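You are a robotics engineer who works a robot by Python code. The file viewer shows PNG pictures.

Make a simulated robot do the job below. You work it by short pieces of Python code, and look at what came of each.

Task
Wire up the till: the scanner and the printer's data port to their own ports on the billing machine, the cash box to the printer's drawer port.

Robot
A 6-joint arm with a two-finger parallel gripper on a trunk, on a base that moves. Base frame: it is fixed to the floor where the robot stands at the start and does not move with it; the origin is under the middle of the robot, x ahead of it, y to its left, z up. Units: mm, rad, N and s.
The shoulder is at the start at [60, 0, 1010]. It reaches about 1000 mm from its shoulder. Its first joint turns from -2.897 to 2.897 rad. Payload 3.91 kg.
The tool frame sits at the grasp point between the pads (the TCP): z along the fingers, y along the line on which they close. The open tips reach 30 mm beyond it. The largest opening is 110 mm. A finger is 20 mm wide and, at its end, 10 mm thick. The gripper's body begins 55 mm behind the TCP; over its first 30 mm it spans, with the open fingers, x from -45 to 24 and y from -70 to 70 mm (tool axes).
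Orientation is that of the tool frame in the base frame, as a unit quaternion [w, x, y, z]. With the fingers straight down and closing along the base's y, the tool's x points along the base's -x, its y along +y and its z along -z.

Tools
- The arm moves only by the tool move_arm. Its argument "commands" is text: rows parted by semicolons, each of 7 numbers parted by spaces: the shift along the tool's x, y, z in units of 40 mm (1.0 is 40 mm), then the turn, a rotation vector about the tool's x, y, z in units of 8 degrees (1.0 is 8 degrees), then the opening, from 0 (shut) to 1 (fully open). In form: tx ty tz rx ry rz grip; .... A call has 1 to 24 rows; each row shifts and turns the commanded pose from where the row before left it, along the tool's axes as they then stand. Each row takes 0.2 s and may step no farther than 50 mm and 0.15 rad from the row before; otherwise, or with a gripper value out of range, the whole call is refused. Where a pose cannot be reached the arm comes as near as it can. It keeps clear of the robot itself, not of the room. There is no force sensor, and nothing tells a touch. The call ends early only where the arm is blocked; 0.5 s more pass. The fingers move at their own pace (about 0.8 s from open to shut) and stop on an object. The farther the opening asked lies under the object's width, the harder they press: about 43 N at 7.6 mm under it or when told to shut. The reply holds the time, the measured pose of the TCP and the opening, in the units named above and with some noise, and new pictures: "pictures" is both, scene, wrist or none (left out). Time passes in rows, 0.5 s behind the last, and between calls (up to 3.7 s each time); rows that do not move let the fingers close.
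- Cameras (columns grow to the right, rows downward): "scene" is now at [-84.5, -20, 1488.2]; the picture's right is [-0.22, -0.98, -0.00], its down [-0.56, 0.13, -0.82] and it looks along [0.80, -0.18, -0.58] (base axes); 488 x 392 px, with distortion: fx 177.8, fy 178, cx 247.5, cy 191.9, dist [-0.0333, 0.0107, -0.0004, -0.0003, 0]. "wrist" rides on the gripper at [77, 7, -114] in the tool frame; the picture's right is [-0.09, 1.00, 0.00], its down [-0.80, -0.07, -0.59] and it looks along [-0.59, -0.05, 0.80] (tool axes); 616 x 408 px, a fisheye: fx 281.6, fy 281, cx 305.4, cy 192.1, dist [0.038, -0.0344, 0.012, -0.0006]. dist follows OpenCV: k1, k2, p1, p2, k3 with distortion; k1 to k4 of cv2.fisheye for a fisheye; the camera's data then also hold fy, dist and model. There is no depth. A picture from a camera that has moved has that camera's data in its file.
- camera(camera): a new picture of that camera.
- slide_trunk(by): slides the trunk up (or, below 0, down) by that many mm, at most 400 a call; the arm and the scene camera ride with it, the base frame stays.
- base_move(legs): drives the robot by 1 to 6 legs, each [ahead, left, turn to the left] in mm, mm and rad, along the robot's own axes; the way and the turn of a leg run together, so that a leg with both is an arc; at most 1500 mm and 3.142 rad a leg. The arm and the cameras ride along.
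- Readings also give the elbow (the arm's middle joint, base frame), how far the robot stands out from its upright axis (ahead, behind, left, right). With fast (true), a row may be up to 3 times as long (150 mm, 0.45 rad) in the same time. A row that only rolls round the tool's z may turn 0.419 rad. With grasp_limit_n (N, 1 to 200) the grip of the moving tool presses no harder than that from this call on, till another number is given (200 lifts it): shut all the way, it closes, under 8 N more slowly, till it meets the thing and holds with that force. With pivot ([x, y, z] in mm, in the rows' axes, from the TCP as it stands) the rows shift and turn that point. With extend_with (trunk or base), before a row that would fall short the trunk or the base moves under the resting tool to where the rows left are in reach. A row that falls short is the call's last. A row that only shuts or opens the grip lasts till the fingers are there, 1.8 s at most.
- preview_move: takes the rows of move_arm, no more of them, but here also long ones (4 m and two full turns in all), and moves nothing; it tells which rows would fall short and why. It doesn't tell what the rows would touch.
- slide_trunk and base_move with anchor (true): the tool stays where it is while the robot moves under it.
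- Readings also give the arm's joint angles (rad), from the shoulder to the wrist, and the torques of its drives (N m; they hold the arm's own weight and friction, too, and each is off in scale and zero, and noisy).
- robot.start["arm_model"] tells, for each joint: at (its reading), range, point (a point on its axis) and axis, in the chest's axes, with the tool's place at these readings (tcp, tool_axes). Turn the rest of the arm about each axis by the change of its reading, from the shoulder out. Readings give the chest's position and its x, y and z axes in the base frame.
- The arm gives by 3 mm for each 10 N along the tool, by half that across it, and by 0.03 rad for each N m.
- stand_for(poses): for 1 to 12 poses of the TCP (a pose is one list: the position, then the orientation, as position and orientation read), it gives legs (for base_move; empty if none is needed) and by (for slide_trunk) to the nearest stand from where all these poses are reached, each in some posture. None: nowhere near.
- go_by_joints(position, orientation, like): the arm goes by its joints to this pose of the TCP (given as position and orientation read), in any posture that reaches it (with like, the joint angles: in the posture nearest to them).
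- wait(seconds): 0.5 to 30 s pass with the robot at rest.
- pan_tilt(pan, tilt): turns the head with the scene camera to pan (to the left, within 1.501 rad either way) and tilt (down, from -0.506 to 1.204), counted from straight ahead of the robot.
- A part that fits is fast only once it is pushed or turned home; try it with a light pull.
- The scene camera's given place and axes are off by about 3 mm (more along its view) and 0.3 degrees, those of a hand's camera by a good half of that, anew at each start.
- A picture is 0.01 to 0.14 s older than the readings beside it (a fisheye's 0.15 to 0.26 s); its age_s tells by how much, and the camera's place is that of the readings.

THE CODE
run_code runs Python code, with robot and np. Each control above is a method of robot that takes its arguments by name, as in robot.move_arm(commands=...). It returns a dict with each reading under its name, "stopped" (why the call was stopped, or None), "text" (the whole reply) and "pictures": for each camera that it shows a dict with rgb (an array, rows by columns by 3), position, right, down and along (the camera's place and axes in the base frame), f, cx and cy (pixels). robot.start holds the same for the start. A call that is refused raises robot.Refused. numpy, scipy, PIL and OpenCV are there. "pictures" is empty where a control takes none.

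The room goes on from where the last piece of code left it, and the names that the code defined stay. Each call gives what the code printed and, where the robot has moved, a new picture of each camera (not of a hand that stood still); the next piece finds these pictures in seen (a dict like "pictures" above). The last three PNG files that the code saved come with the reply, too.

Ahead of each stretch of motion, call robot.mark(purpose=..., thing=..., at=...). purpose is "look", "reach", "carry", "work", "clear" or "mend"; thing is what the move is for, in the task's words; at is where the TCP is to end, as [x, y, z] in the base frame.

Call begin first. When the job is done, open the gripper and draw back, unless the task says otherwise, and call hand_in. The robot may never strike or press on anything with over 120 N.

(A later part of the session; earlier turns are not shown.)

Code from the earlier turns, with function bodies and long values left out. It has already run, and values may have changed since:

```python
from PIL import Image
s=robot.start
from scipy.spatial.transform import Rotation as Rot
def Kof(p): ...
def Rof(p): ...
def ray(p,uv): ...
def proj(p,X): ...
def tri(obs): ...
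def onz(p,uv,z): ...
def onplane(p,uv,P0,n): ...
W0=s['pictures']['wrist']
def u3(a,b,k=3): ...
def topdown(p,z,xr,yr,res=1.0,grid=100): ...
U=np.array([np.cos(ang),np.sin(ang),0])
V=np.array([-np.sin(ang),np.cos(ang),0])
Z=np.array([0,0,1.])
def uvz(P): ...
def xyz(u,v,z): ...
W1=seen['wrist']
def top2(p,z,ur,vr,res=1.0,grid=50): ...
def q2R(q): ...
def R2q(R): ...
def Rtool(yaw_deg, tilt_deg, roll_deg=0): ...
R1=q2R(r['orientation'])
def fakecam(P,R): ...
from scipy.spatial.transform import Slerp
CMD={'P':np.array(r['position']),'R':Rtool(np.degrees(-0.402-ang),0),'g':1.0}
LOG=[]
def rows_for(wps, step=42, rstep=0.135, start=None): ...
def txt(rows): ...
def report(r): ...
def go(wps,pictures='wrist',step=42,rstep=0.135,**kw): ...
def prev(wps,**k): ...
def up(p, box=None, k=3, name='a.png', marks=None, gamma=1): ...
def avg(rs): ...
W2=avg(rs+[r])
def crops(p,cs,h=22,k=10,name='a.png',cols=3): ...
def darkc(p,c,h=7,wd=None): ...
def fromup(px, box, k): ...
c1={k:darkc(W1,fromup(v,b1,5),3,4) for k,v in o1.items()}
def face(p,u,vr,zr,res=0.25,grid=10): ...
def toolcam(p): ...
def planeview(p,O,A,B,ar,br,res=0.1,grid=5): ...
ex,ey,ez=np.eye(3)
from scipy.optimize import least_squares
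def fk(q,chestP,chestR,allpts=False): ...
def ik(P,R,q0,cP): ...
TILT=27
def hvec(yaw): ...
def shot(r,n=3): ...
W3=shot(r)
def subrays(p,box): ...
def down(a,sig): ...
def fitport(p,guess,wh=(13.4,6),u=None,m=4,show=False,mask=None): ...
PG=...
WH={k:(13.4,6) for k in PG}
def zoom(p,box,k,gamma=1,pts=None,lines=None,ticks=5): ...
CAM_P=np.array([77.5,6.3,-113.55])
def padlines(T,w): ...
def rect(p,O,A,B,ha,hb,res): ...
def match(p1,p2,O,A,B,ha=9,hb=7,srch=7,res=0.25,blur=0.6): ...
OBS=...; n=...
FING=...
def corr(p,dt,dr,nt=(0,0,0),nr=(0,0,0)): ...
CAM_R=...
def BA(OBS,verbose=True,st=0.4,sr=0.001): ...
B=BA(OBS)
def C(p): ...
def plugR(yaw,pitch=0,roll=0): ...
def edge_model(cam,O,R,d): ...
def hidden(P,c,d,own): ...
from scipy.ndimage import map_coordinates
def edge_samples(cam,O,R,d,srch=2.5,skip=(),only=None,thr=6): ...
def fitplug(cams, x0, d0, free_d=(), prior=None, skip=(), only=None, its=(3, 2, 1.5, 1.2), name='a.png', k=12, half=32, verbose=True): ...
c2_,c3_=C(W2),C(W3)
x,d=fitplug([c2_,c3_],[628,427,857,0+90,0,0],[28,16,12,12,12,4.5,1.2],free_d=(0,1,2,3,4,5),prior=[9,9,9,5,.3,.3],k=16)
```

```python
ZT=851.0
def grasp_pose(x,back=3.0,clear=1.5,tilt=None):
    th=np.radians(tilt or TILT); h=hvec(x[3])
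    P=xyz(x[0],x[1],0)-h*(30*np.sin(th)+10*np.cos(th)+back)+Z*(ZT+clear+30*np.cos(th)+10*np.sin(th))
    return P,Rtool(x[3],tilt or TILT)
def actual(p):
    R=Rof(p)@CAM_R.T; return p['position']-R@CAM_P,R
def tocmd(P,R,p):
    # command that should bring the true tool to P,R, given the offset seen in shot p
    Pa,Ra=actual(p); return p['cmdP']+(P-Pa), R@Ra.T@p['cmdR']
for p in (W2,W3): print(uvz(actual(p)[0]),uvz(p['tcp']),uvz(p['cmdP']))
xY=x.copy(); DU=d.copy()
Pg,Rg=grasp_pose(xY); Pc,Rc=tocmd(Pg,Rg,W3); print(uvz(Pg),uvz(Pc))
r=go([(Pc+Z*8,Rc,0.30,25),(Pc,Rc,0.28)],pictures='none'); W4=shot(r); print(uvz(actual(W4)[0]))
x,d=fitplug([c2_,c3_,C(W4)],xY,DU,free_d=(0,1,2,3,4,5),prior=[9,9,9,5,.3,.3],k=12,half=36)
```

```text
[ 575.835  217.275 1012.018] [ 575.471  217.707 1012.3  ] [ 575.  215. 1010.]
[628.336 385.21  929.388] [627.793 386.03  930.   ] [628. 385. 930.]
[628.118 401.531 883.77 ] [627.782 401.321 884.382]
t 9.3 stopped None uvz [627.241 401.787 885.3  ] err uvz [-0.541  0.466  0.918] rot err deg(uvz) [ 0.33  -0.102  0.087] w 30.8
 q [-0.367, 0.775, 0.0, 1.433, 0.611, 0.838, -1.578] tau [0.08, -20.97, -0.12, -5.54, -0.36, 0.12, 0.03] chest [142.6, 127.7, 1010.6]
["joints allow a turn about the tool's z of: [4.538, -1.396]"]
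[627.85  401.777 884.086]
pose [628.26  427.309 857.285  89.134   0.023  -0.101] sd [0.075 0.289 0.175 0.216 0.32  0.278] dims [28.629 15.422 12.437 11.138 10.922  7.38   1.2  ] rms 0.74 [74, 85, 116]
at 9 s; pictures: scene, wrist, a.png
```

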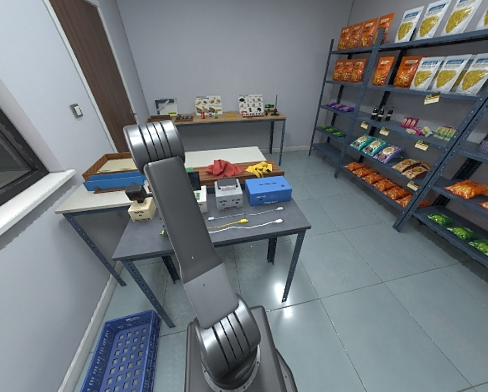

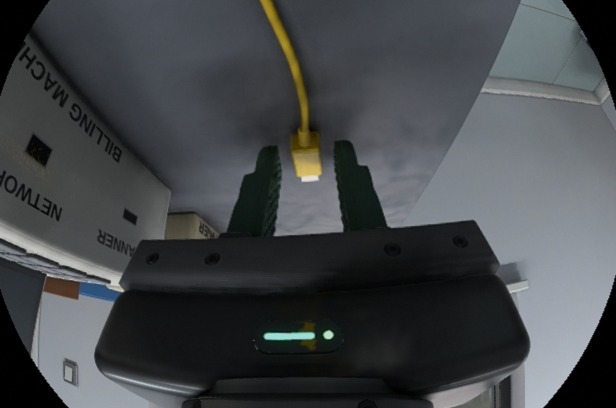

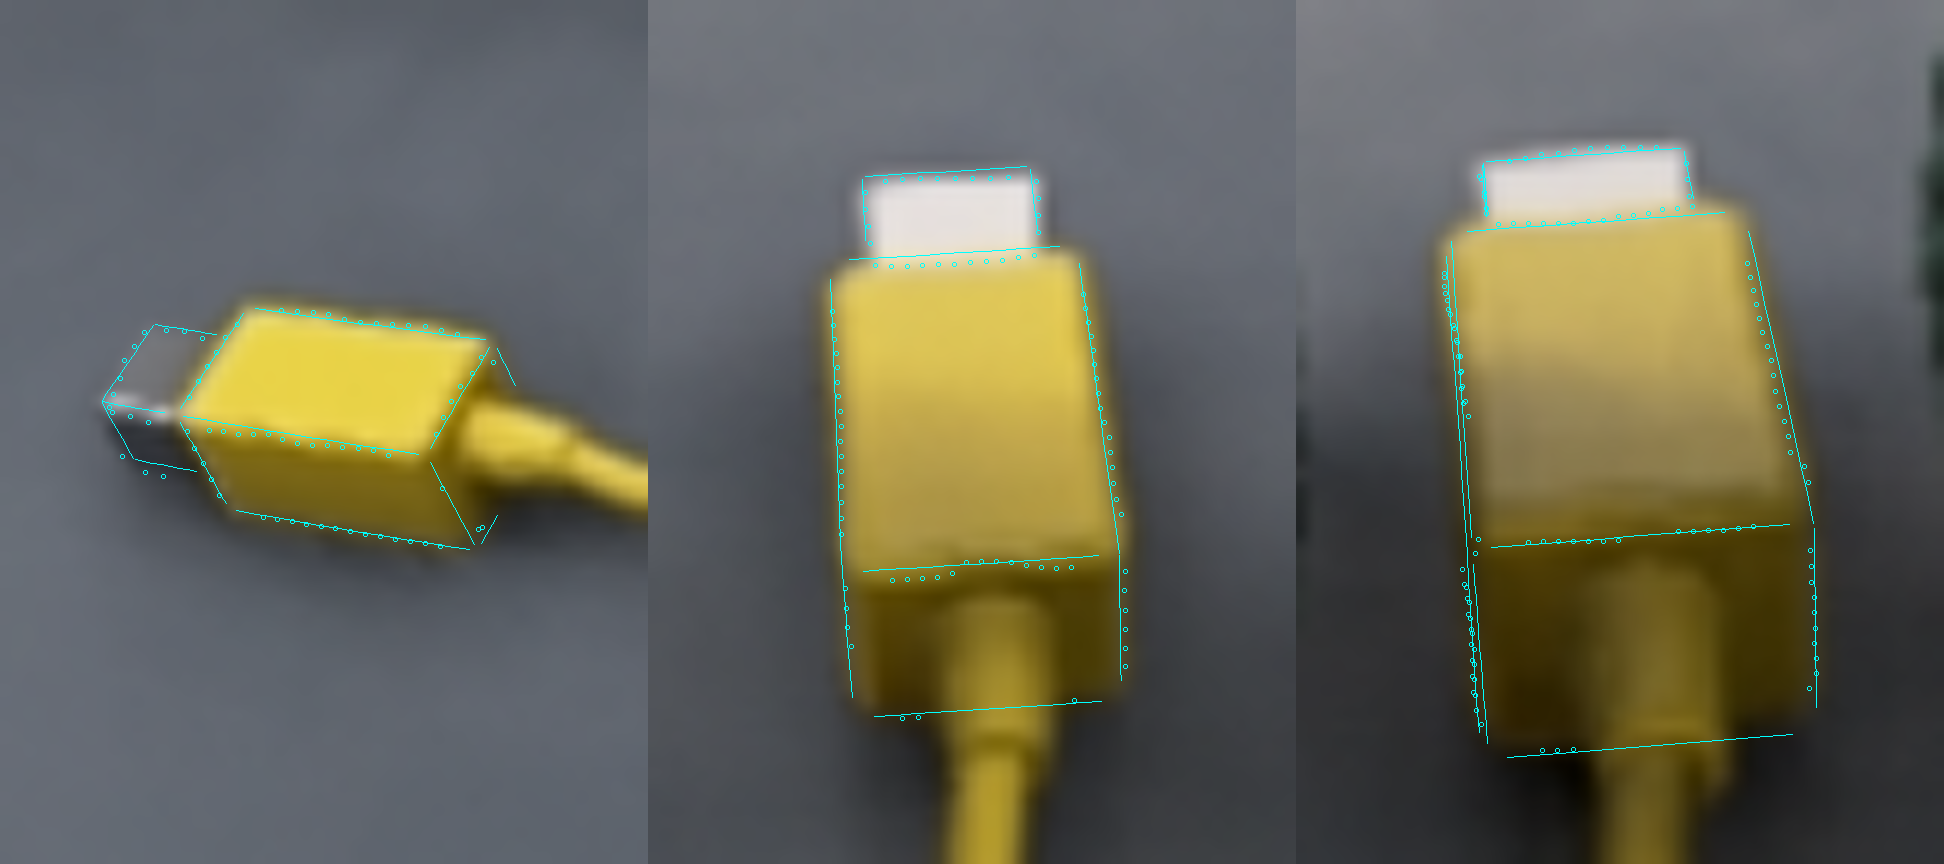

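```python
def addports(p,keys,m=4):
    c=C(p)
    for k in keys:
        g=uvz(B['X'][k]); uv,x_,e=fitport(c,g,WH[k],m=m); print(k,uv,'vs model',x_[:2]-g[1:],'size',x_[2:],'res',round(e,1))
        if e<8: OBS.append((k,p,uv))
def addtext(p,ref,seeds,tag,blur=.6,thr=.85):
    for i,(v,z) in enumerate(seeds):
        nm=f'f{tag}{i}'; m=match(C(ref),C(p),xyz(B['face'][0]+B['face'][1]*1e-3*(v-250),v,z),V,Z,blur=blur,srch=4)
        if m and m[2]>thr:
            if not any(k==nm and q is ref for k,q,_ in OBS): OBS.append((nm,ref,m[0]))
            OBS.append((nm,p,m[1]))
        print(v,z,m and (round(float(m[2]),2),np.round(m[3],2)))
addports(W4,['bS','net'])
addtext(W4,W3,[(418,912),(394,912),(348,912),(335,912),(376,862),(358,862),(340,862),(322,862)],'a')
B=BA(OBS)
r=go([(CMD['P'],CMD['R'],0.0)],pictures='none'); W5=shot(r); print(uvz(actual(W5)[0]))
DU=np.array([28.2,15.6,12.2,11.8,11.2,5.5,1.2])
x,d=fitplug([C(W2),C(W3),C(W4)],xY,DU,free_d=(0,1,2,3,4),prior=[9,9,9,5,.3,.3],k=12,half=36,name='b.png')
x5,_=fitplug([C(W5)],x,d,prior=[2,2,.1,2,.3,1],k=14,half=36)
```

```text
bS [129.811 216.611] vs model [1.596 0.122] size [13.426  5.969  0.675] res 1.7
net [ 38.459 150.128] vs model [ 1.492 -0.006] size [13.269  9.22   0.879] res 2.7
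418 912 None
394 912 (0.97, array([ 1.48, -0.06]))
348 912 (0.99, array([ 1.45, -0.  ]))
335 912 (0.99, array([ 1.46, -0.03]))
376 862 (0.98, array([ 1.62, -0.12]))
358 862 (0.99, array([ 1.6, -0.1]))
340 862 (0.98, array([ 1.59, -0.11]))
322 862 (0.98, array([ 1.54, -0.05]))
dt [ 0.3   -2.684 -2.416] [0.342 0.422 0.572] dr [-1.698 -3.651 -2.564] [1.395 1.666 1.302] pad [ 9.633 29.285  0.645] face [736.659   4.507 891.145] [0.68  2.345 0.709] cost 20.310008384314067
fing [ 0.527 -0.01   0.009  0.262 -0.184  0.032  0.183 -0.447  0.537 -0.405
 -0.438  0.125]
view 0 [-0.441  0.096 -0.238 -0.016  1.078 -0.083] rms 0.07 15
view 1 [ 0.4    0.669  0.224  0.557 -0.496  0.49 ] rms 0.04 17
view 2 [ 0.207 -0.131  0.059 -0.535 -0.84  -0.716] rms 0.31 5
view 3 [-0.176 -0.6   -0.046 -0.382  0.115 -0.306] rms 0.04 9
bP [736.707 257.632 891.151]
bS [737.29  408.137 891.186]
cash [735.09  -78.345 891.091]
net [736.918 332.861 891.11 ]
pD [736.272 128.305 891.197]
pDr [735.827  56.128 891.14 ]
scan [737.959 543.668 891.141]
t 10.3 stopped None uvz [628.659 402.286 882.8  ] err uvz [ 0.877  0.965 -1.582] rot err deg(uvz) [ 0.176 -0.132  0.079] w 14.8
 q [-0.367, 0.777, 0.0, 1.435, 0.611, 0.838, -1.58] tau [0.04, -20.42, -0.34, -5.74, -0.34, 0.09, 0.02] chest [142.6, 127.7, 1010.6]
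["joints allow a turn about the tool's z of: [4.538, -1.396]"]
[627.528 400.784 883.469]
pose [628.404 427.906 856.857  89.15    0.009  -1.336] sd [0.087 0.331 0.171 0.195 0.3   0.79 ] dims [28.81  15.452 12.131 12.547 11.111  5.5    1.2  ] rms 0.66 [72, 84, 93]
pose [628.101 428.074 856.877  88.939   0.539  -1.049] sd [0.115 0.229 0.104 0.346 0.304 0.883] dims [28.81  15.452 12.131 12.547 11.111  5.5    1.2  ] rms 0.76 [94]
at 10 s; pictures: scene, wrist, b.png, a.png
```

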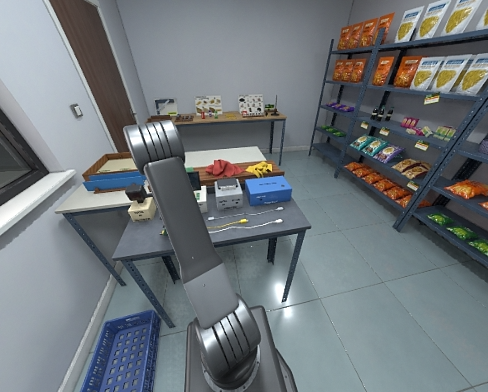

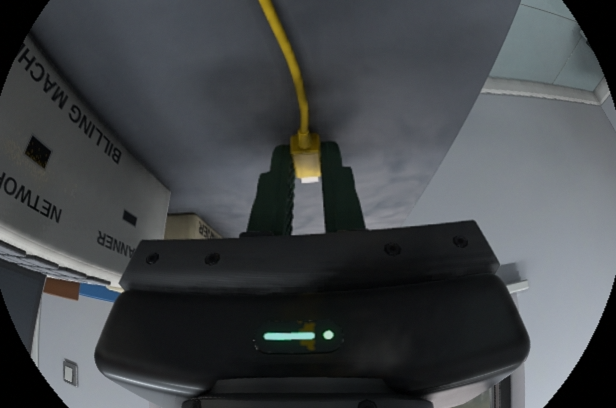

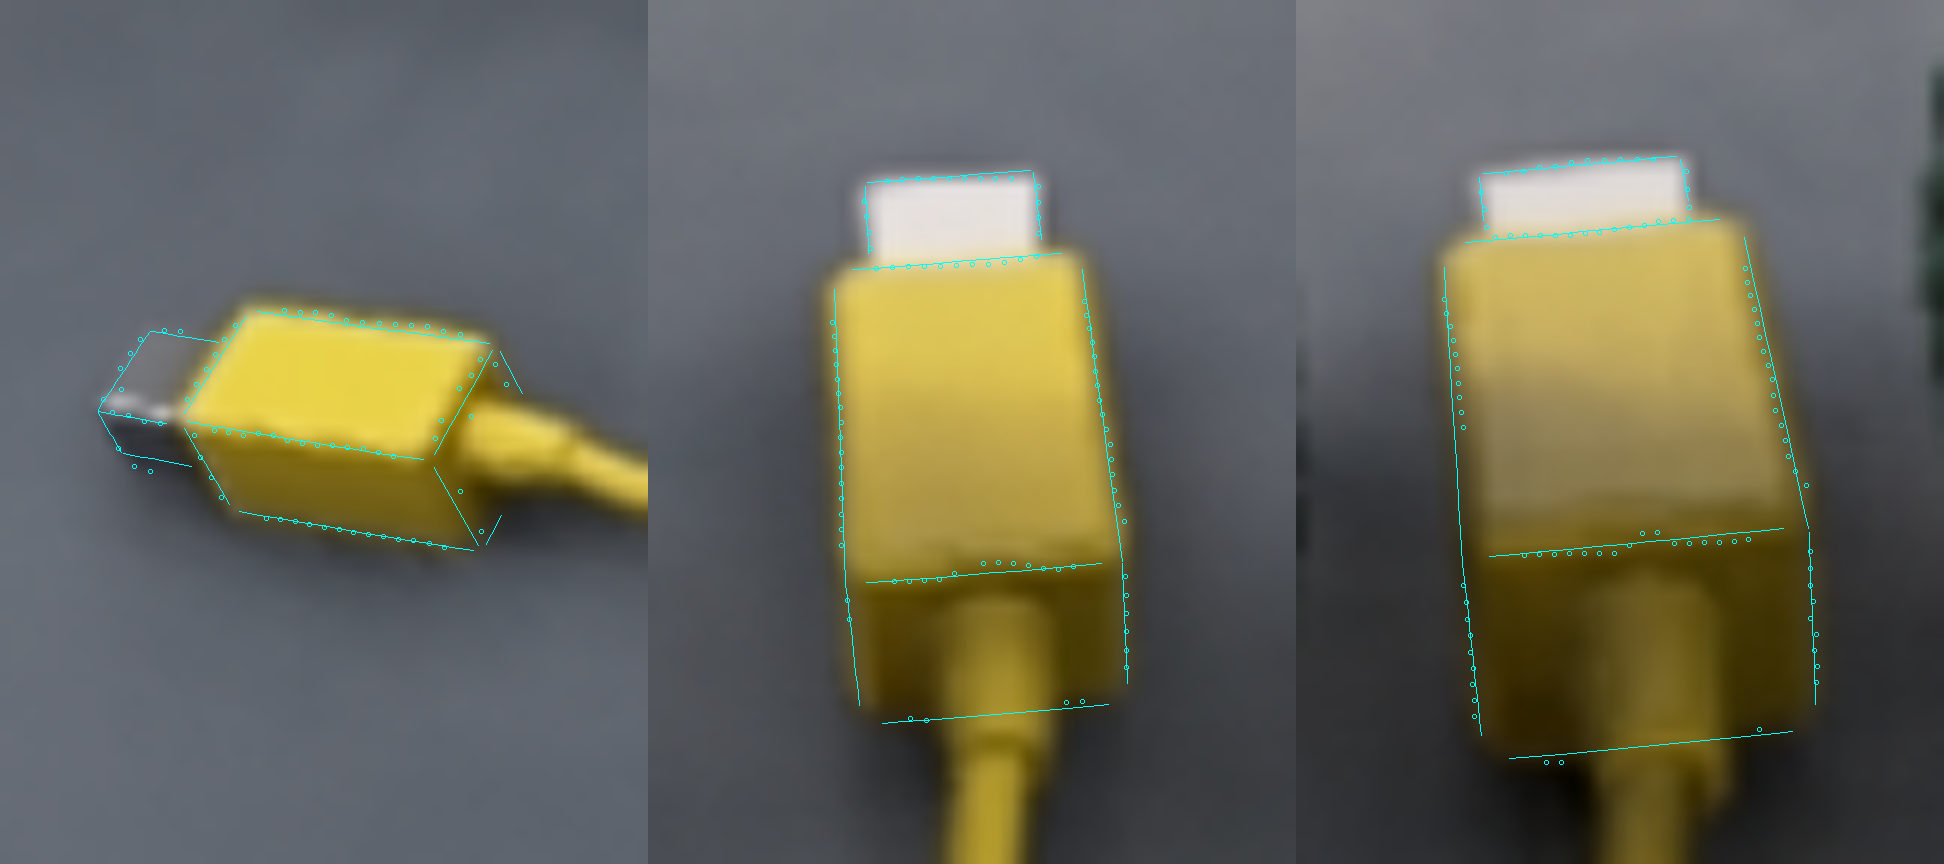

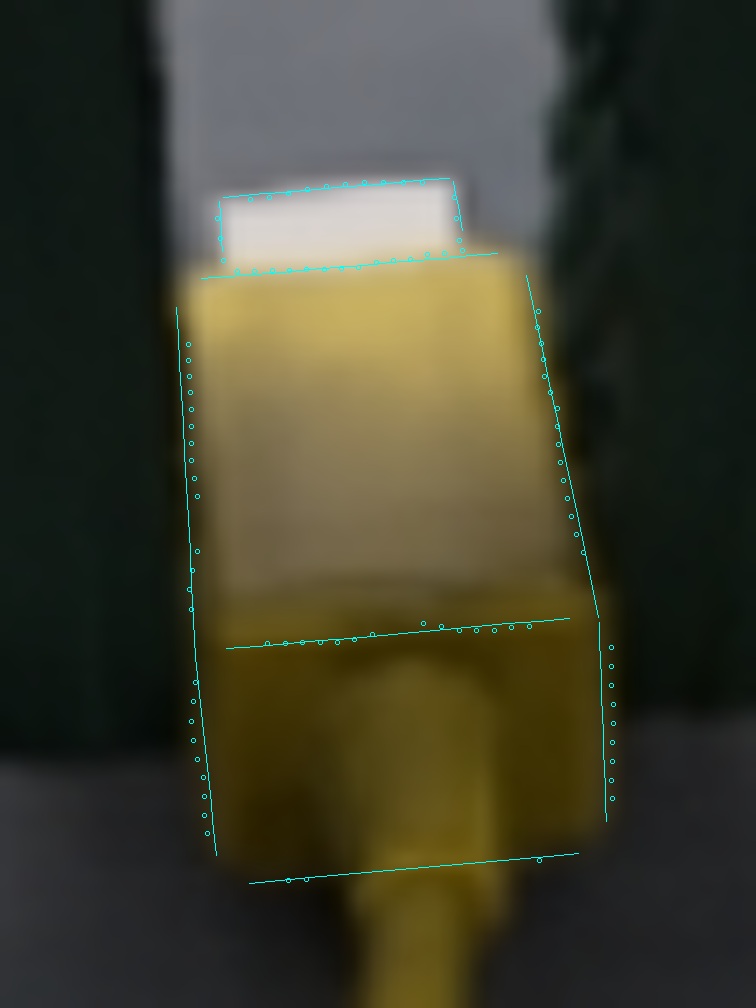

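```python
pN=robot.camera(camera='wrist')['pictures']['wrist']
for nm,p in [('W4',W4),('W5',W5),('seen',seen['wrist']),('new',pN)]:
    c=corr(p,B['dt'],B['dr']); g=uvz(B['X']['net']); uv,x_,e=fitport(c,g,WH['net']); g2=uvz(B['X']['bS']); uv2,x2,e=fitport(c,g2,WH['bS'])
    print(nm,p['age_s'],uvz(p['position']),p['along'],uv,uv2,x_[:2]-g[1:],x2[:2]-g2[1:])
```

```text
W4 0.197 [619.864 280.906 949.4  ] [ 0.412  0.797 -0.441] [ 38.462 150.13 ] [129.817 216.613] [0.741 0.015] [0.801 0.096]
W5 0.197 [619.812 280.013 949.   ] [ 0.41   0.797 -0.443] [ 37.904 151.773] [129.511 217.82 ] [0.074 0.01 ] [ 0.253 -0.059]
seen 0.197 [619.812 280.013 949.   ] [ 0.41   0.797 -0.443] [ 37.907 151.779] [129.506 217.824] [0.077 0.012] [ 0.249 -0.055]
new 0.197 [619.812 280.013 949.   ] [ 0.41   0.797 -0.443] [ 37.904 151.767] [129.504 217.824] [0.073 0.008] [ 0.247 -0.054]
at 10 s; pictures: none, as the robot has not moved
```

```python
addports(W5,['bS','net'])
def toolof(c):   # tool pose from a corrected camera
    R=Rof(c)@Rot.from_rotvec(B['dr']).as_matrix().T; P=c['position']-R@B['dt']; R=R@CAM_R.T; return P-R@CAM_P,R
def inhand(c,x):
    P,R=toolof(c); O=R.T@(xyz(*x[:3])-P); a=R.T@plugR(*x[3:])[:,0]; a[1]=0; a/=np.linalg.norm(a)
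    return O,np.array([a,ey,np.cross(a,ey)]).T
def plug_now(c,H):
    P,R=toolof(c); O=P+R@H[0]; M=R@H[1]; h=uvz(M[:,0]); l=M[:,1]
    return np.r_[uvz(O),np.degrees(np.arctan2(h[1],h[0])),np.degrees(np.arcsin(h[2])),np.degrees(np.arcsin(l[2]))]
def tool_for(x,H):
    R=plugR(*x[3:])@H[1].T; return xyz(*x[:3])-R@H[0],R
def cmd_for(x,H,p,c=None):
    P,R=tool_for(x,H); Pa,Ra=toolof(c or C(p)); return p['cmdP']+(P-Pa),R@Ra.T@p['cmdR']
def hold(n=2,g=None): return [(CMD['P'],CMD['R'],CMD['g'] if g is None else g)]*n
def settle(w,n=2): return w+[w[-1]]*n
def bez(P0,P1,P2,R0,R2,g0,g2,n,ease=True,rs=(0,1)):
    sl=Slerp([0,1],Rot.from_matrix([R0,R2])); out=[]
    for i in range(1,n+1):
        t=i/n
        if ease: t=0.6*t+0.4*(3*t*t-2*t**3)
        tr=float(np.clip((t-rs[0])/(rs[1]-rs[0]),0,1))
        out.append(((1-t)**2*P0+2*t*(1-t)*P1+t*t*P2,sl(tr).as_matrix(),g0+(g2-g0)*t))
    return out
B=BA(OBS,verbose=False)
DU=np.array([28.5,15.5,12.1,12.3,11.2,5.5,1.2])
x5,_=fitplug([C(W5)],[628.1,428,856.9,89.2,0,0],DU,prior=[2,2,.1,.5,.2,.3],name=None)
H=inhand(C(W5),x5); print(H, plug_now(C(W5),H))
FY=-0.25
pt=uvz(B['X']['scan']); print(pt)
Pc,Rc=cmd_for([pt[0]-12.3-12,pt[1],pt[2],FY,0,0],H,W5); print(uvz(Pc))
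P0=CMD['P']; P1=xyz(632,520,935)
w=[(P0+Z*12+V*3,CMD['R'],0)]+bez(P0+Z*12+V*3,P1,Pc,CMD['R'],Rc,0,0,15)
prev(w)
robot.mark(purpose="carry",thing="yellow lead's plug to the scanner's data port",at=[float(a) for a in Pc+24*U])
r=go(settle(w),pictures='none'); W6=shot(r); up(W6); print(plug_now(C(W6),H))
```

```text
bS [129.511 217.82 ] vs model [ 0.253 -0.059] size [13.474  6.013  0.67 ] res 1.7
net [ 37.904 151.773] vs model [0.074 0.01 ] size [13.247  9.248  0.947] res 2.8
pose [628.09  428.033 856.916  89.05    1.178  -0.024] sd [0.089 0.231 0.102 0.262 0.317 0.294] dims [28.5 15.5 12.1 12.3 11.2  5.5  1.2] rms 0.97 [100]
(array([-12.104,  -0.192,  36.063]), array([[-0.898,  0.   , -0.439],
       [ 0.   ,  1.   ,  0.   ],
       [ 0.439,  0.   , -0.898]])) [628.09  428.033 856.916  89.248   1.178   0.133]
[737.876 543.633 891.185]
[687.045 544.488 919.205]
16 every row is in reach
t 14.4 stopped None uvz [687.533 545.674 920.3  ] err uvz [0.488 1.186 1.095] rot err deg(uvz) [0.168 0.054 0.078] w 14.8
 q [-0.771, 0.88, 0.0, 1.285, -0.494, 0.703, 1.119] tau [-0.37, -24.01, -0.17, -6.25, -1.13, -0.11, -0.02] chest [142.2, 129.3, 1010.9]
["joints allow a turn about the tool's z of: [1.745, -4.014]"]
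[713.851 545.938 892.945  -0.305  -0.184   0.142]
at 14 s; pictures: scene, wrist, a.png
```

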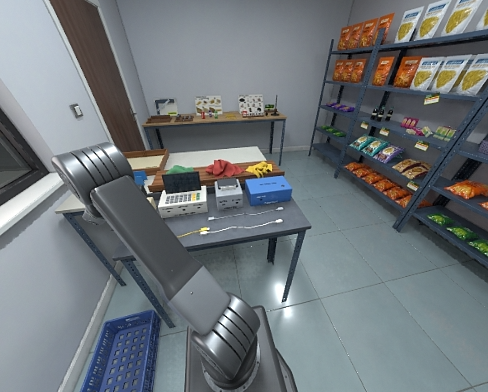

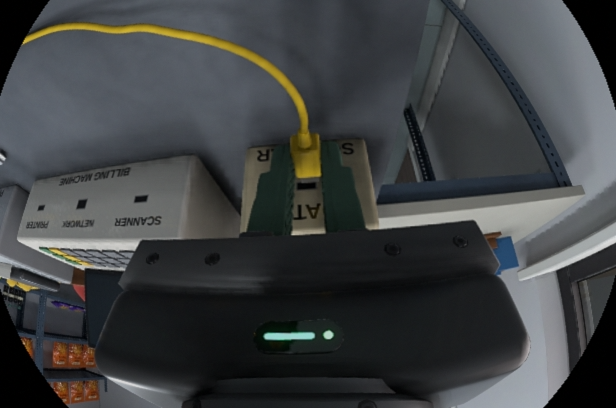

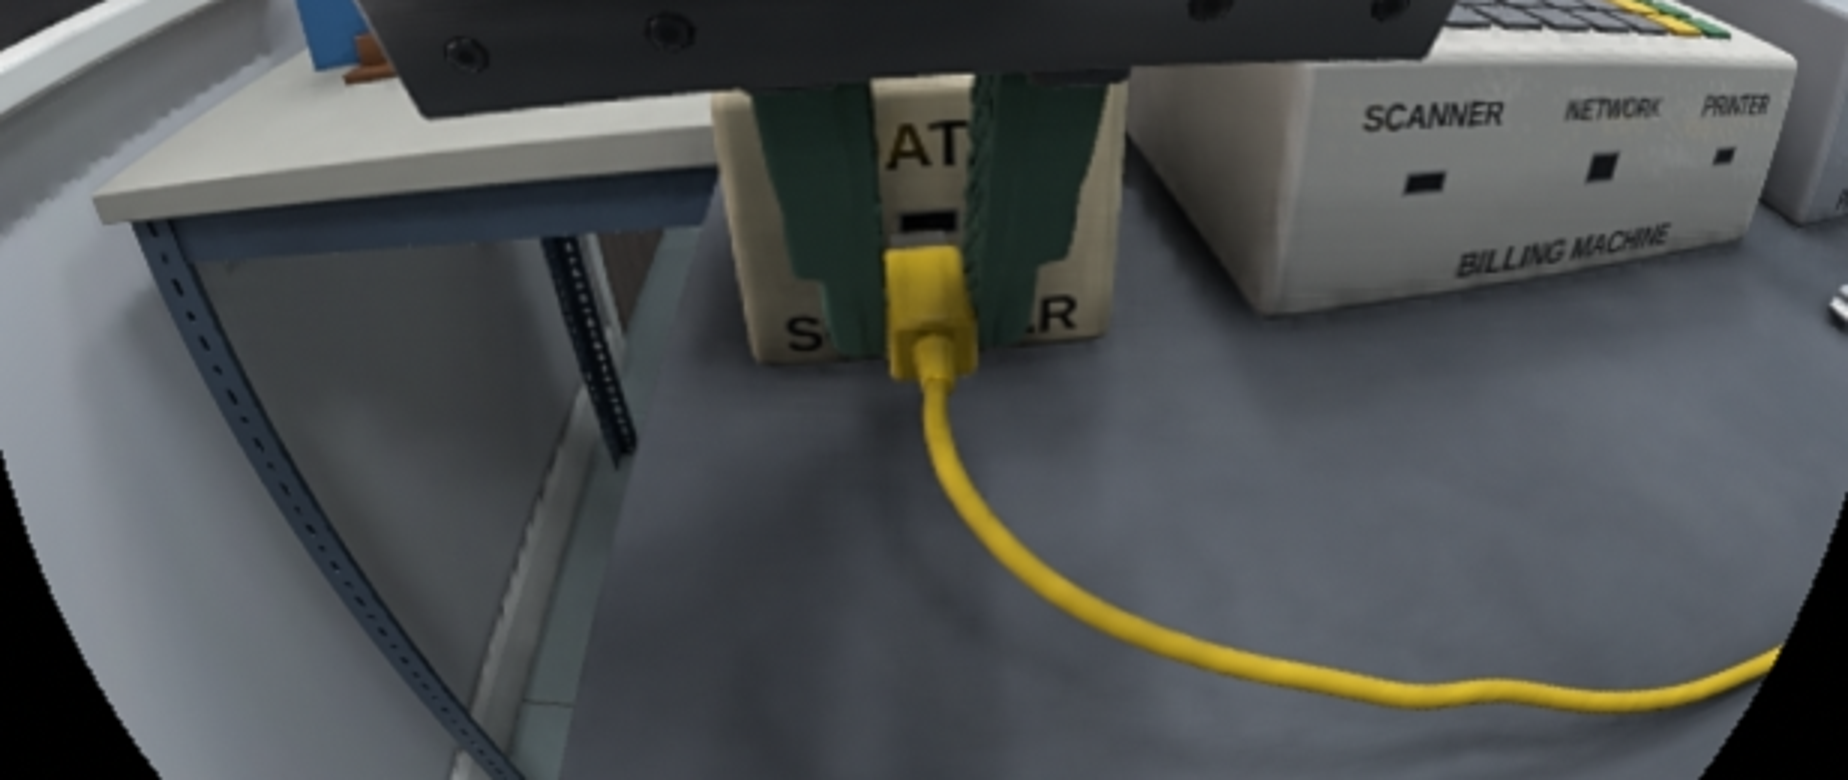

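```python
addports(W6,['bS','net','bP'],m=3); addports(W6,['scan'],m=1)
addtext(W6,W3,[(418,912),(394,912),(348,912),(335,912),(376,862),(358,862),(340,862),(322,862)],'a',blur=.9)
B=BA(OBS)
def portlines(c,k,wh=None,u=None):
    g=uvz(B['X'][k]); wh=wh or {6:(13.4,5.9),9.5:(13.2,9.2)}[WH[k][1]]
    return [proj(c,[xyz(g[0],g[1]+a*wh[0]/2,g[2]+b*wh[1]/2) for a,b in[(-1,-1),(1,-1),(1,1),(-1,1),(-1,-1)]])]
def pluglines(c,x,d):
    O=xyz(*x[:3]);R=plugR(*x[3:]); E,cc=edge_model(c,O,R,d); Ls=[]
    for e in E:
        P=np.linspace(e[2],e[3],12); P=P[~hidden(P,cc,d,e[0][0])]
        if len(P)>1: Ls.append(proj(c,O+P@R.T))
    return Ls
box=(283,125,335,200)
x5,_=fitplug([C(W5)],[628.1,428,856.9,89.2,0,0],DU,prior=[2,2,.01,.5,.01,.01],name=None)
H=inhand(C(W5),x5); print(H[0],plug_now(C(W5),H),plug_now(C(W6),H))
Image.fromarray(np.hstack([zoom(W5,box,12,.7,ticks=0)[::-1,::-1],zoom(W6,box,12,.7,ticks=0)[::-1,::-1],zoom(W6,box,12,.7,ticks=0,lines=portlines(C(W6),'scan')+pluglines(C(W6),plug_now(C(W6),H),DU))[::-1,::-1]])).save('a.png')
```

```text
bS [140.409 198.526] vs model [-1.311  0.648] size [13.435  5.811  0.664] res 2.2
net [ 81.269 203.691] vs model [-1.266  1.08 ] size [13.231  9.429  0.58 ] res 2.6
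bP [ 40.661 207.432] vs model [-1.528  1.382] size [13.411  5.995  0.54 ] res 2.6
scan [306.04  185.606] vs model [-1.003  0.32 ] size [13.639  5.001  0.728] res 6.3
418 912 (0.95, array([-0.76,  0.55]))
394 912 (0.95, array([-0.68,  0.55]))
348 912 (0.98, array([-0.85,  0.81]))
335 912 (0.98, array([-0.74,  1.05]))
376 862 (0.96, array([-0.74,  1.01]))
358 862 (0.96, array([-1.02,  1.07]))
340 862 (0.92, array([-0.92,  1.24]))
322 862 (0.95, array([-0.88,  1.38]))
dt [ 0.288 -2.524 -2.483] [0.271 0.407 0.469] dr [-0.824 -3.558 -1.806] [1.215 1.231 1.103] pad [ 9.631 29.272  0.664] face [735.931   5.118 891.577] [0.423 2.002 0.531] cost 25.177341844129916
fing [ 0.503  0.063 -0.009  0.327 -0.25  -0.04   0.147 -0.523  0.483 -0.374
 -0.467  0.098]
view 0 [-0.511 -0.04  -0.15  -0.692  1.198 -0.326] rms 0.08 15
view 1 [ 0.285  0.718  0.192  0.654 -0.552  0.614] rms 0.05 18
view 2 [ 0.262 -0.088  0.021 -0.585 -0.775 -0.56 ] rms 0.32 5
view 3 [-0.196 -0.607  0.055 -0.529  0.016 -0.126] rms 0.05 9
view 4 [ 0.039 -0.063  0.07   0.041 -0.096 -0.09 ] rms 0.02 2
view 5 [ 0.065  0.142 -0.189  1.51  -0.184 -0.113] rms 0.09 12
bP [735.975 257.246 891.669]
bS [736.656 407.467 891.556]
cash [734.192 -78.04  891.507]
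net [736.212 332.458 891.597]
pD [735.47  128.244 891.622]
pDr [734.989  56.204 891.56 ]
scan [737.359 542.941 891.528]
pose [628.082 428.074 856.9    89.056   0.001  -0.   ] sd [0.091 0.174 0.01  0.275 0.01  0.01 ] dims [28.5 15.5 12.1 12.3 11.2  5.5  1.2] rms 0.89 [99]
[-12.111  -0.18   36.201] [628.082 428.074 856.9    89.252   0.001   0.129] [713.88  546.227 892.56   -0.307  -1.389   0.225]
at 14 s; pictures: a.png
```

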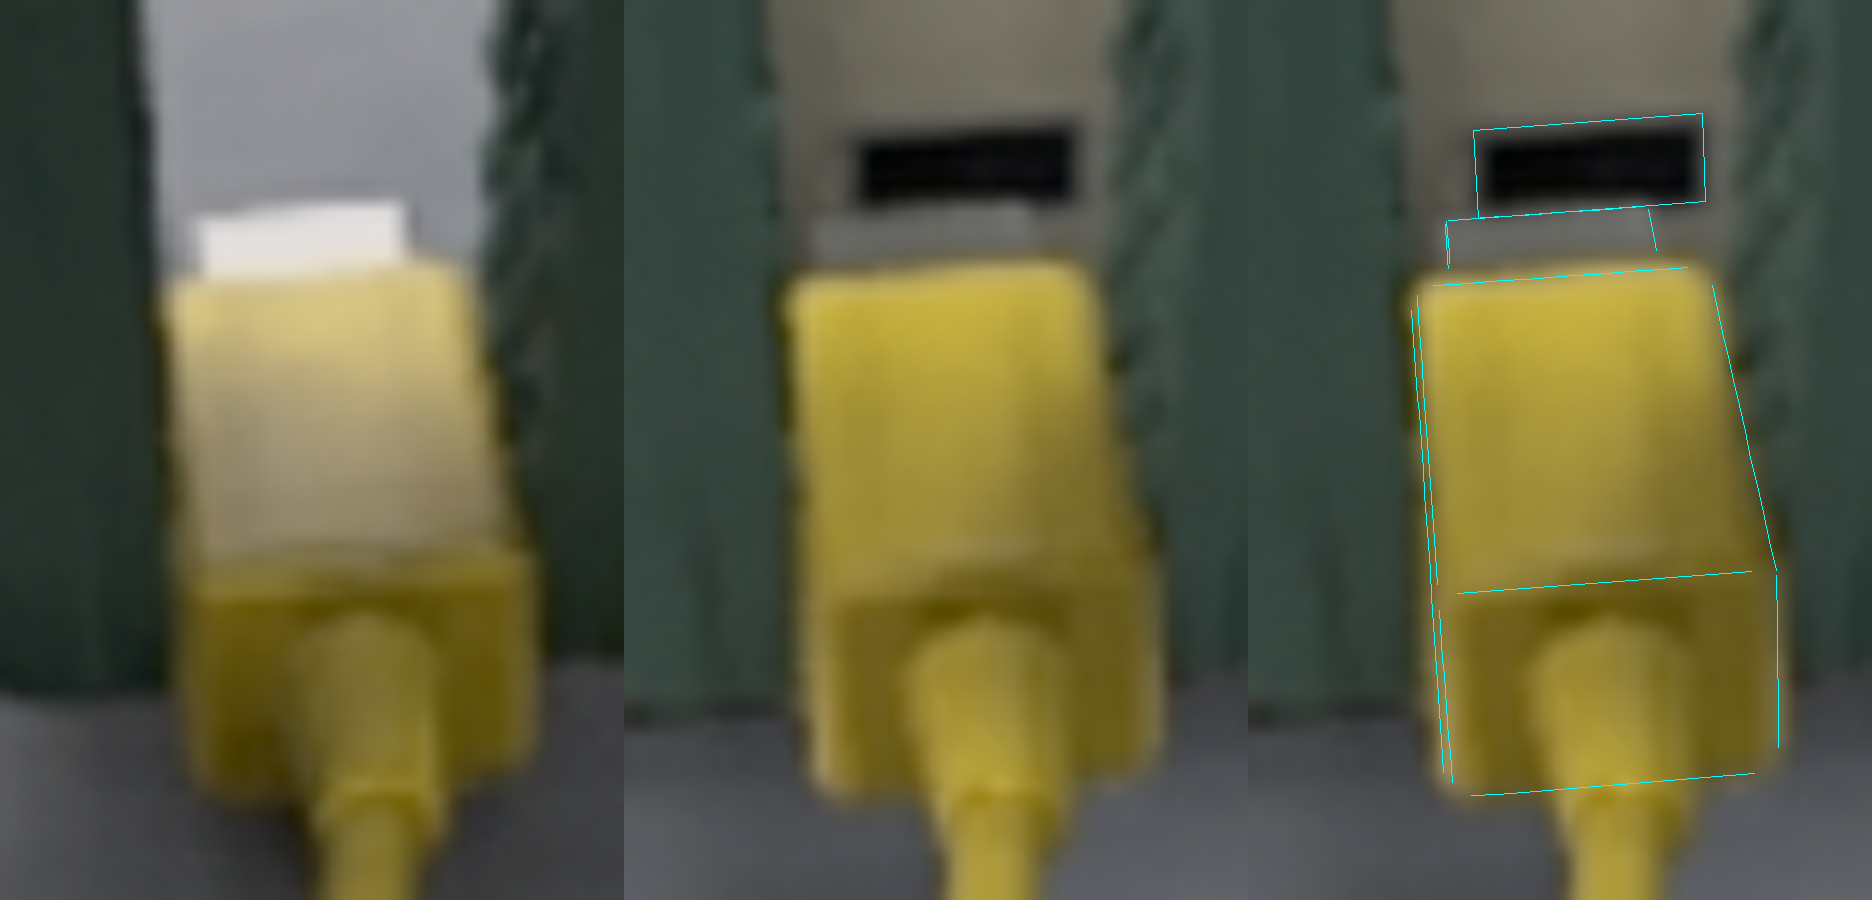

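```python
box=(255,128,360,165)
Image.fromarray(np.vstack([zoom(p,box,12,.55,ticks=5) for p in (W4,W5,W6)])).save('a.png')
for nm,p,xs in [('W3',W3,(265,346)),('W4',W4,(273,338)),('W5',W5,(286,326)),('W6',W6,(286,326))]:
    for x_ in xs: print(nm,x_,p['rgb'][136:151,x_-1:x_+2].mean((1,2)).round())
```

```text
W3 265 [107. 107. 107. 107. 107. 107. 108. 110. 112. 110.  80.  33.  25.  27.
  28.]
W3 346 [114. 116. 117. 108.  69.  33.  29.  31.  31.  31.  31.  32.  31.  31.
  31.]
W4 273 [45. 44. 43. 43. 42. 43. 43. 44. 44. 36. 23. 14. 15. 15. 15.]
W4 338 [53. 53. 55. 54. 39. 23. 16. 16. 16. 17. 18. 19. 19. 20. 21.]
W5 286 [34. 34. 33. 32. 34. 34. 35. 34. 28. 17. 12. 13. 13. 13. 14.]
W5 326 [37. 36. 37. 36. 33. 23. 15. 15. 16. 16. 16. 16. 16. 17. 18.]
W6 286 [47. 43. 40. 39. 37. 36. 34. 31. 28. 27. 27. 28. 28. 29. 29.]
W6 326 [39. 39. 35. 33. 22. 23. 28. 27. 27. 27. 28. 29. 29. 29. 29.]
at 14 s; pictures: a.png
```

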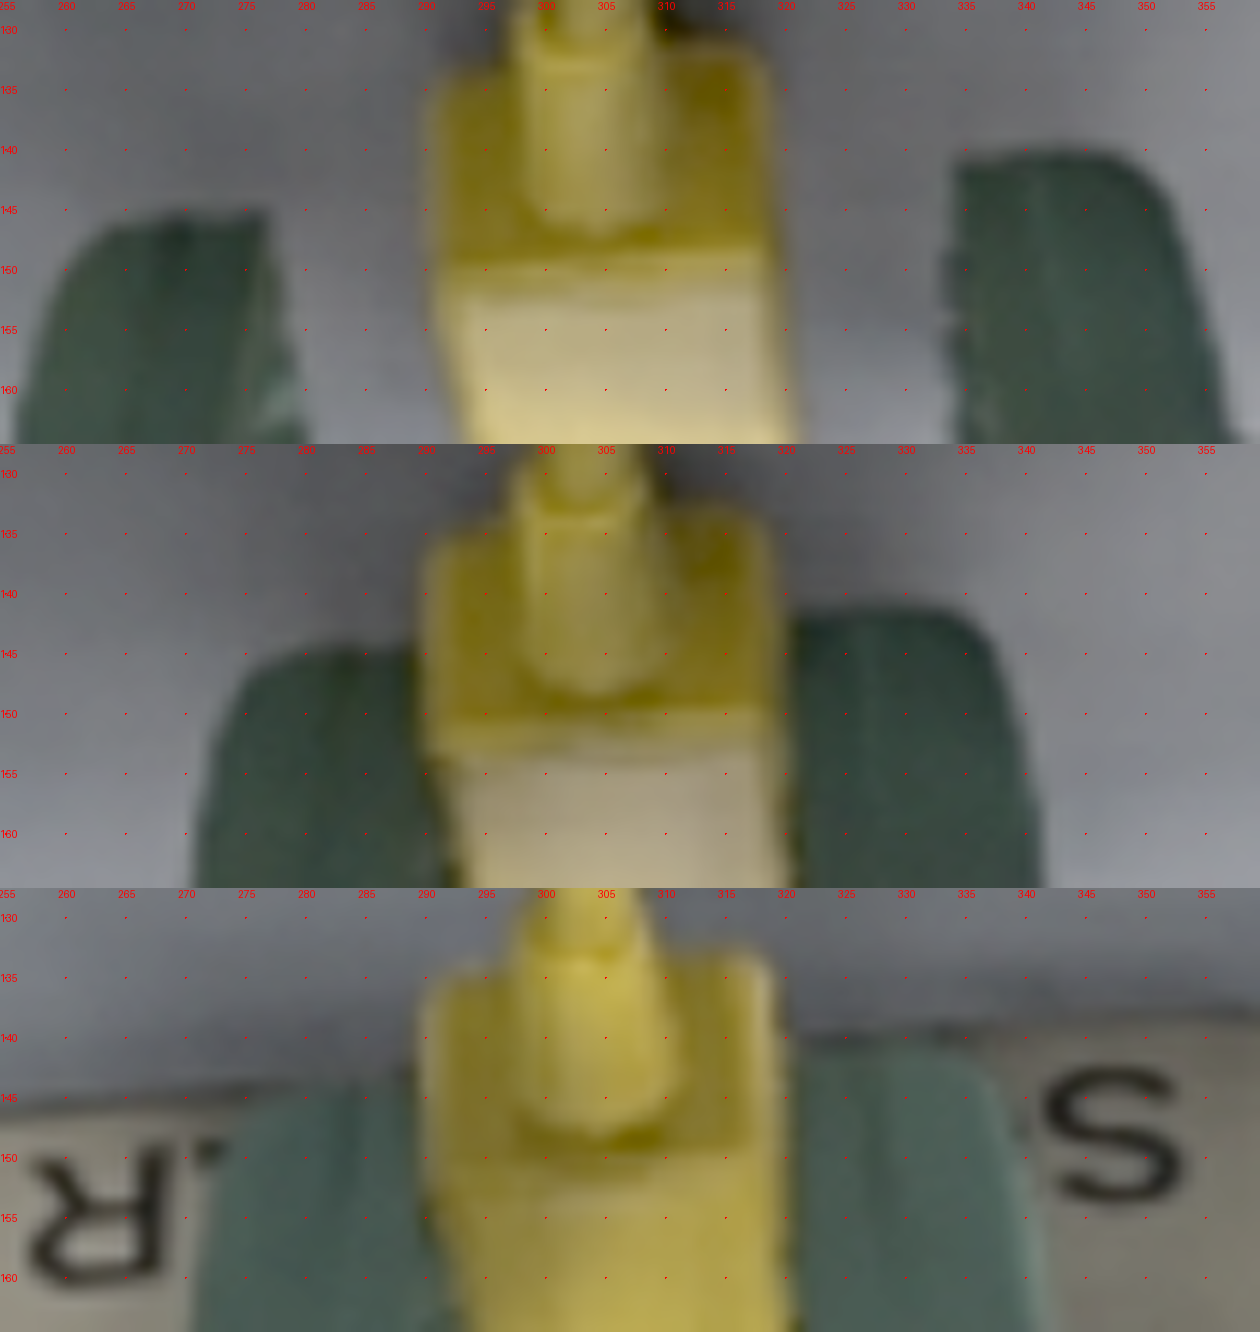

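```python
x,d=fitplug([C(W2),C(W3),C(W4)],[628.3,427.8,857,89.2,0,0],DU,free_d=(0,1,2,3,4),prior=[9,9,9,5,.01,.01],name=None)
ZP=x[2]; print('port above plug',B['face'][2]-ZP)
ZP=(ZP+B['face'][2]-34)/2
x5,_=fitplug([C(W5)],[628.1,428,ZP,89.2,0,0],DU,prior=[2,2,.01,.5,.01,.01],name=None)
H=inhand(C(W5),x5); print(H[0],plug_now(C(W6),H))
pt=uvz(B['X']['scan'])
Pc,Rc=cmd_for([pt[0]-12.3-2.5,pt[1],pt[2],FY,0,0],H,W6); print(uvz(Pc),uvz(Pc-CMD['P']))
r=go(settle([(Pc,Rc,0,6)]),pictures='none'); W7=shot(r); print(plug_now(C(W7),H))
addports(W7,['bS','net','bP'],m=3)
addtext(W7,W3,[(418,912),(394,912),(348,912),(335,912),(376,862),(358,862),(340,862),(322,862)],'a',blur=.9)
B=BA(OBS); print(plug_now(C(W7),H))
def check(p,k,d=None,box=(283,140,335,200),kk=14,name='a.png'):
    d=DU if d is None else d
    Image.fromarray(np.hstack([zoom(p,box,kk,.8,ticks=0)[::-1,::-1],zoom(p,box,kk,.8,ticks=0,lines=portlines(C(p),k)+pluglines(C(p),plug_now(C(p),H),d))[::-1,::-1]])).save(name)
check(W7,'scan')
```

```text
pose [628.161 427.419 857.169  89.18    0.     -0.   ] sd [0.071 0.327 0.162 0.206 0.01  0.01 ] dims [28.825 15.493 12.219 12.551 11.105  5.5    1.2  ] rms 0.61 [75, 83, 114]
port above plug 34.40814417010563
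pose [628.016 427.227 857.373  89.096   0.001  -0.   ] sd [0.09  0.169 0.01  0.26  0.01  0.01 ] dims [28.5 15.5 12.1 12.3 11.2  5.5  1.2] rms 0.84 [98]
[-11.573  -0.125  35.393] [713.044 546.285 893.053  -0.307  -1.389   0.225]
[695.918 541.224 917.046] [ 8.873 -3.264 -2.16 ]
t 15.2 stopped None uvz [695.727 542.549 917.8  ] err uvz [-0.191  1.325  0.754] rot err deg(uvz) [0.032 0.177 0.118] w 14.8
 q [-0.761, 0.89, 0.0, 1.285, -0.531, 0.688, 1.138] tau [-0.31, -23.76, -0.32, -6.26, -1.1, -0.15, 0.02] chest [142.2, 129.3, 1010.9]
["joints allow a turn about the tool's z of: [1.745, -4.014]"]
[722.532 541.654 893.148  -0.235  -0.075  -0.227]
bS [137.23 193.  ] vs model [-1.058  1.66 ] size [13.395  5.787  0.649] res 2.2
net [ 76.909 198.21 ] vs model [-1.182  1.628] size [13.241  9.355  0.552] res 2.2
bP [ 36.195 202.005] vs model [-1.478  1.461] size [13.492  6.176  0.498] res 2.5
418 912 (0.95, array([-0.69,  1.61]))
394 912 (0.95, array([-0.84,  1.48]))
348 912 (0.98, array([-0.78,  1.41]))
335 912 (0.98, array([-0.77,  1.6 ]))
376 862 (0.96, array([-0.63,  1.69]))
358 862 (0.93, array([-0.65,  1.98]))
340 862 (0.95, array([-0.68,  1.63]))
322 862 (0.92, array([-0.7 ,  1.88]))
dt [ 0.27  -2.57  -2.549] [0.268 0.404 0.454] dr [-1.16  -3.485 -1.624] [1.163 1.183 1.039] pad [ 9.635 29.267  0.677] face [735.71    5.486 891.943] [0.39  1.934 0.52 ] cost 35.36753791791861
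fing [ 0.512  0.079  0.007  0.339 -0.259 -0.052  0.139 -0.538  0.475 -0.366
 -0.454  0.095]
view 0 [-0.556 -0.108 -0.079 -0.888  1.11  -0.455] rms 0.09 15
view 1 [ 0.26   0.71   0.275  0.822 -0.709  0.544] rms 0.06 18
view 2 [ 0.261 -0.066 -0.013 -0.546 -0.622 -0.515] rms 0.32 5
view 3 [-0.202 -0.608  0.211 -0.392 -0.083 -0.168] rms 0.06 9
view 4 [ 0.08  -0.077  0.249  0.1   -0.274 -0.103] rms 0.04 2
view 5 [-0.043  0.009 -0.017  1.316 -0.385 -0.444] rms 0.11 12
view 6 [ 0.121  0.2   -0.885  0.709  0.41   0.511] rms 0.18 11
bP [735.682 257.047 892.066]
bS [736.428 407.1   891.94 ]
cash [733.866 -77.92  891.868]
net [735.898 332.22  891.969]
pD [735.195 128.197 891.981]
pDr [734.703  56.214 891.92 ]
scan [737.215 542.706 891.859]
[722.509 542.007 892.16   -0.206  -0.113  -0.199]
at 15 s; pictures: scene, wrist, a.png
```

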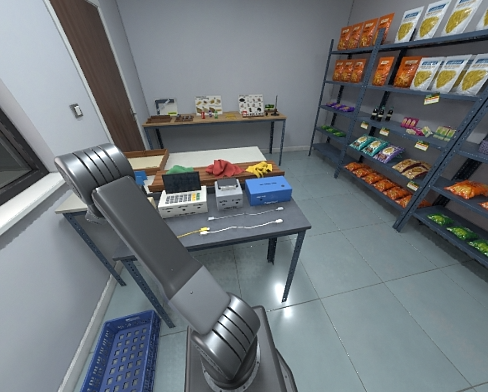

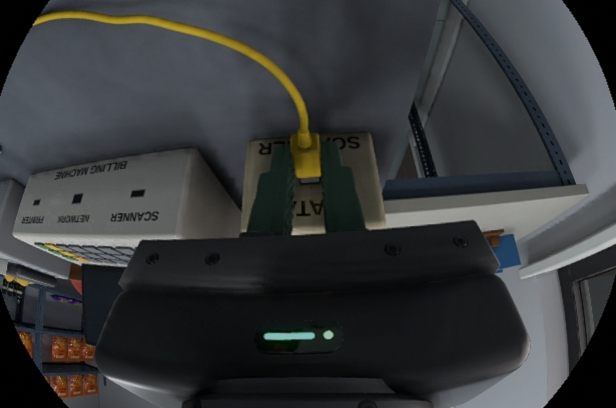

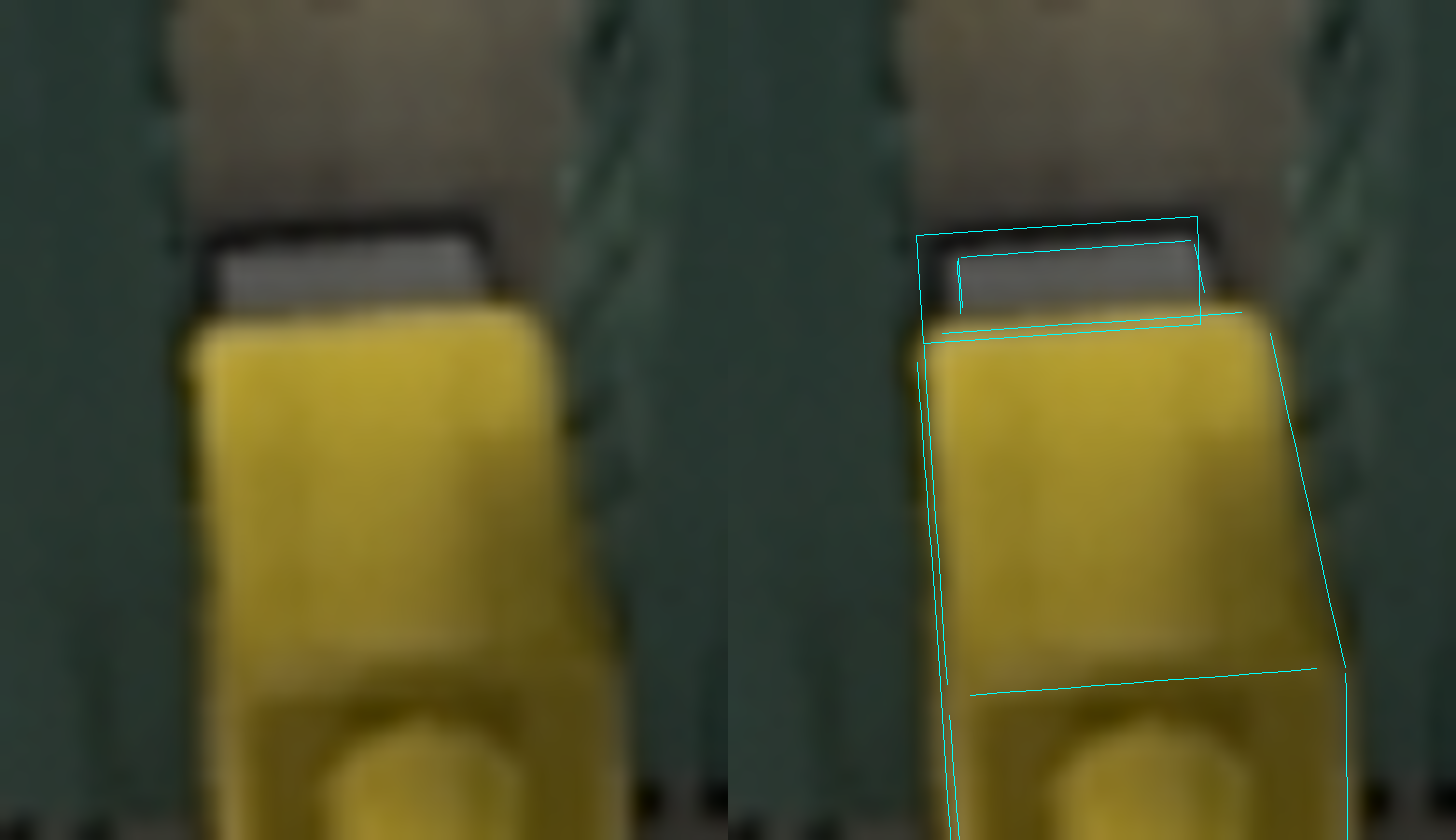

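```python
robot.mark(purpose="work",thing="yellow lead's plug into the scanner's data port",at=[float(a) for a in CMD['P']+15*U])
P0=CMD['P'].copy(); hF=hvec(FY)
r=go(settle([(P0+1.5*hF-0.4*Z,CMD['R'],0),(P0+8*hF-0.4*Z,CMD['R'],0,2.5)],1),pictures='none'); W8=shot(r)
def locate(p,keys,m=3):
    # correct the view's position by the ports it sees (rotation nearly as read)
    c=corr(p,B['dt'],B['dr']); ob=[]
    for k in keys:
        g=uvz(B['X'][k]); uv,x_,e=fitport(c,g,WH[k],m=m)
        if e<7: ob.append((k,uv))
        else: print('bad',k,e)
    def f(y):
        q=corr(p,B['dt'],B['dr'],y[:3],y[3:]*1e-3)
        return np.r_[y[:3]/.7,y[3:]/1.3,np.ravel([proj(q,B['X'][k])-uv for k,uv in ob])/.15]
    y=least_squares(f,np.zeros(6)).x; B['views'].append(p); B['N']=np.vstack([B['N'],y]); return y
print(locate(W8,['bS','net','bP'])); print(plug_now(C(W8),H)); check(W8,'scan')
```

```text
t 16.3 stopped None uvz [699.246 542.969 916.5  ] err uvz [-4.672  1.78  -0.146] rot err deg(uvz) [-0.237  0.946  0.074] w 14.8
 q [-0.756, 0.899, 0.0, 1.26, -0.501, 0.705, 1.105] tau [6.82, -24.22, -0.22, -10.45, -3.07, -1.46, 0.04] chest [141.4, 129.7, 1009.9]
["joints allow a turn about the tool's z of: [1.745, -4.014]"]
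[ 0.257  0.202 -0.336 -0.227  0.249  0.642]
[724.388 541.789 890.696  -0.276  -0.91   -0.401]
at 16 s; pictures: scene, wrist, a.png
```

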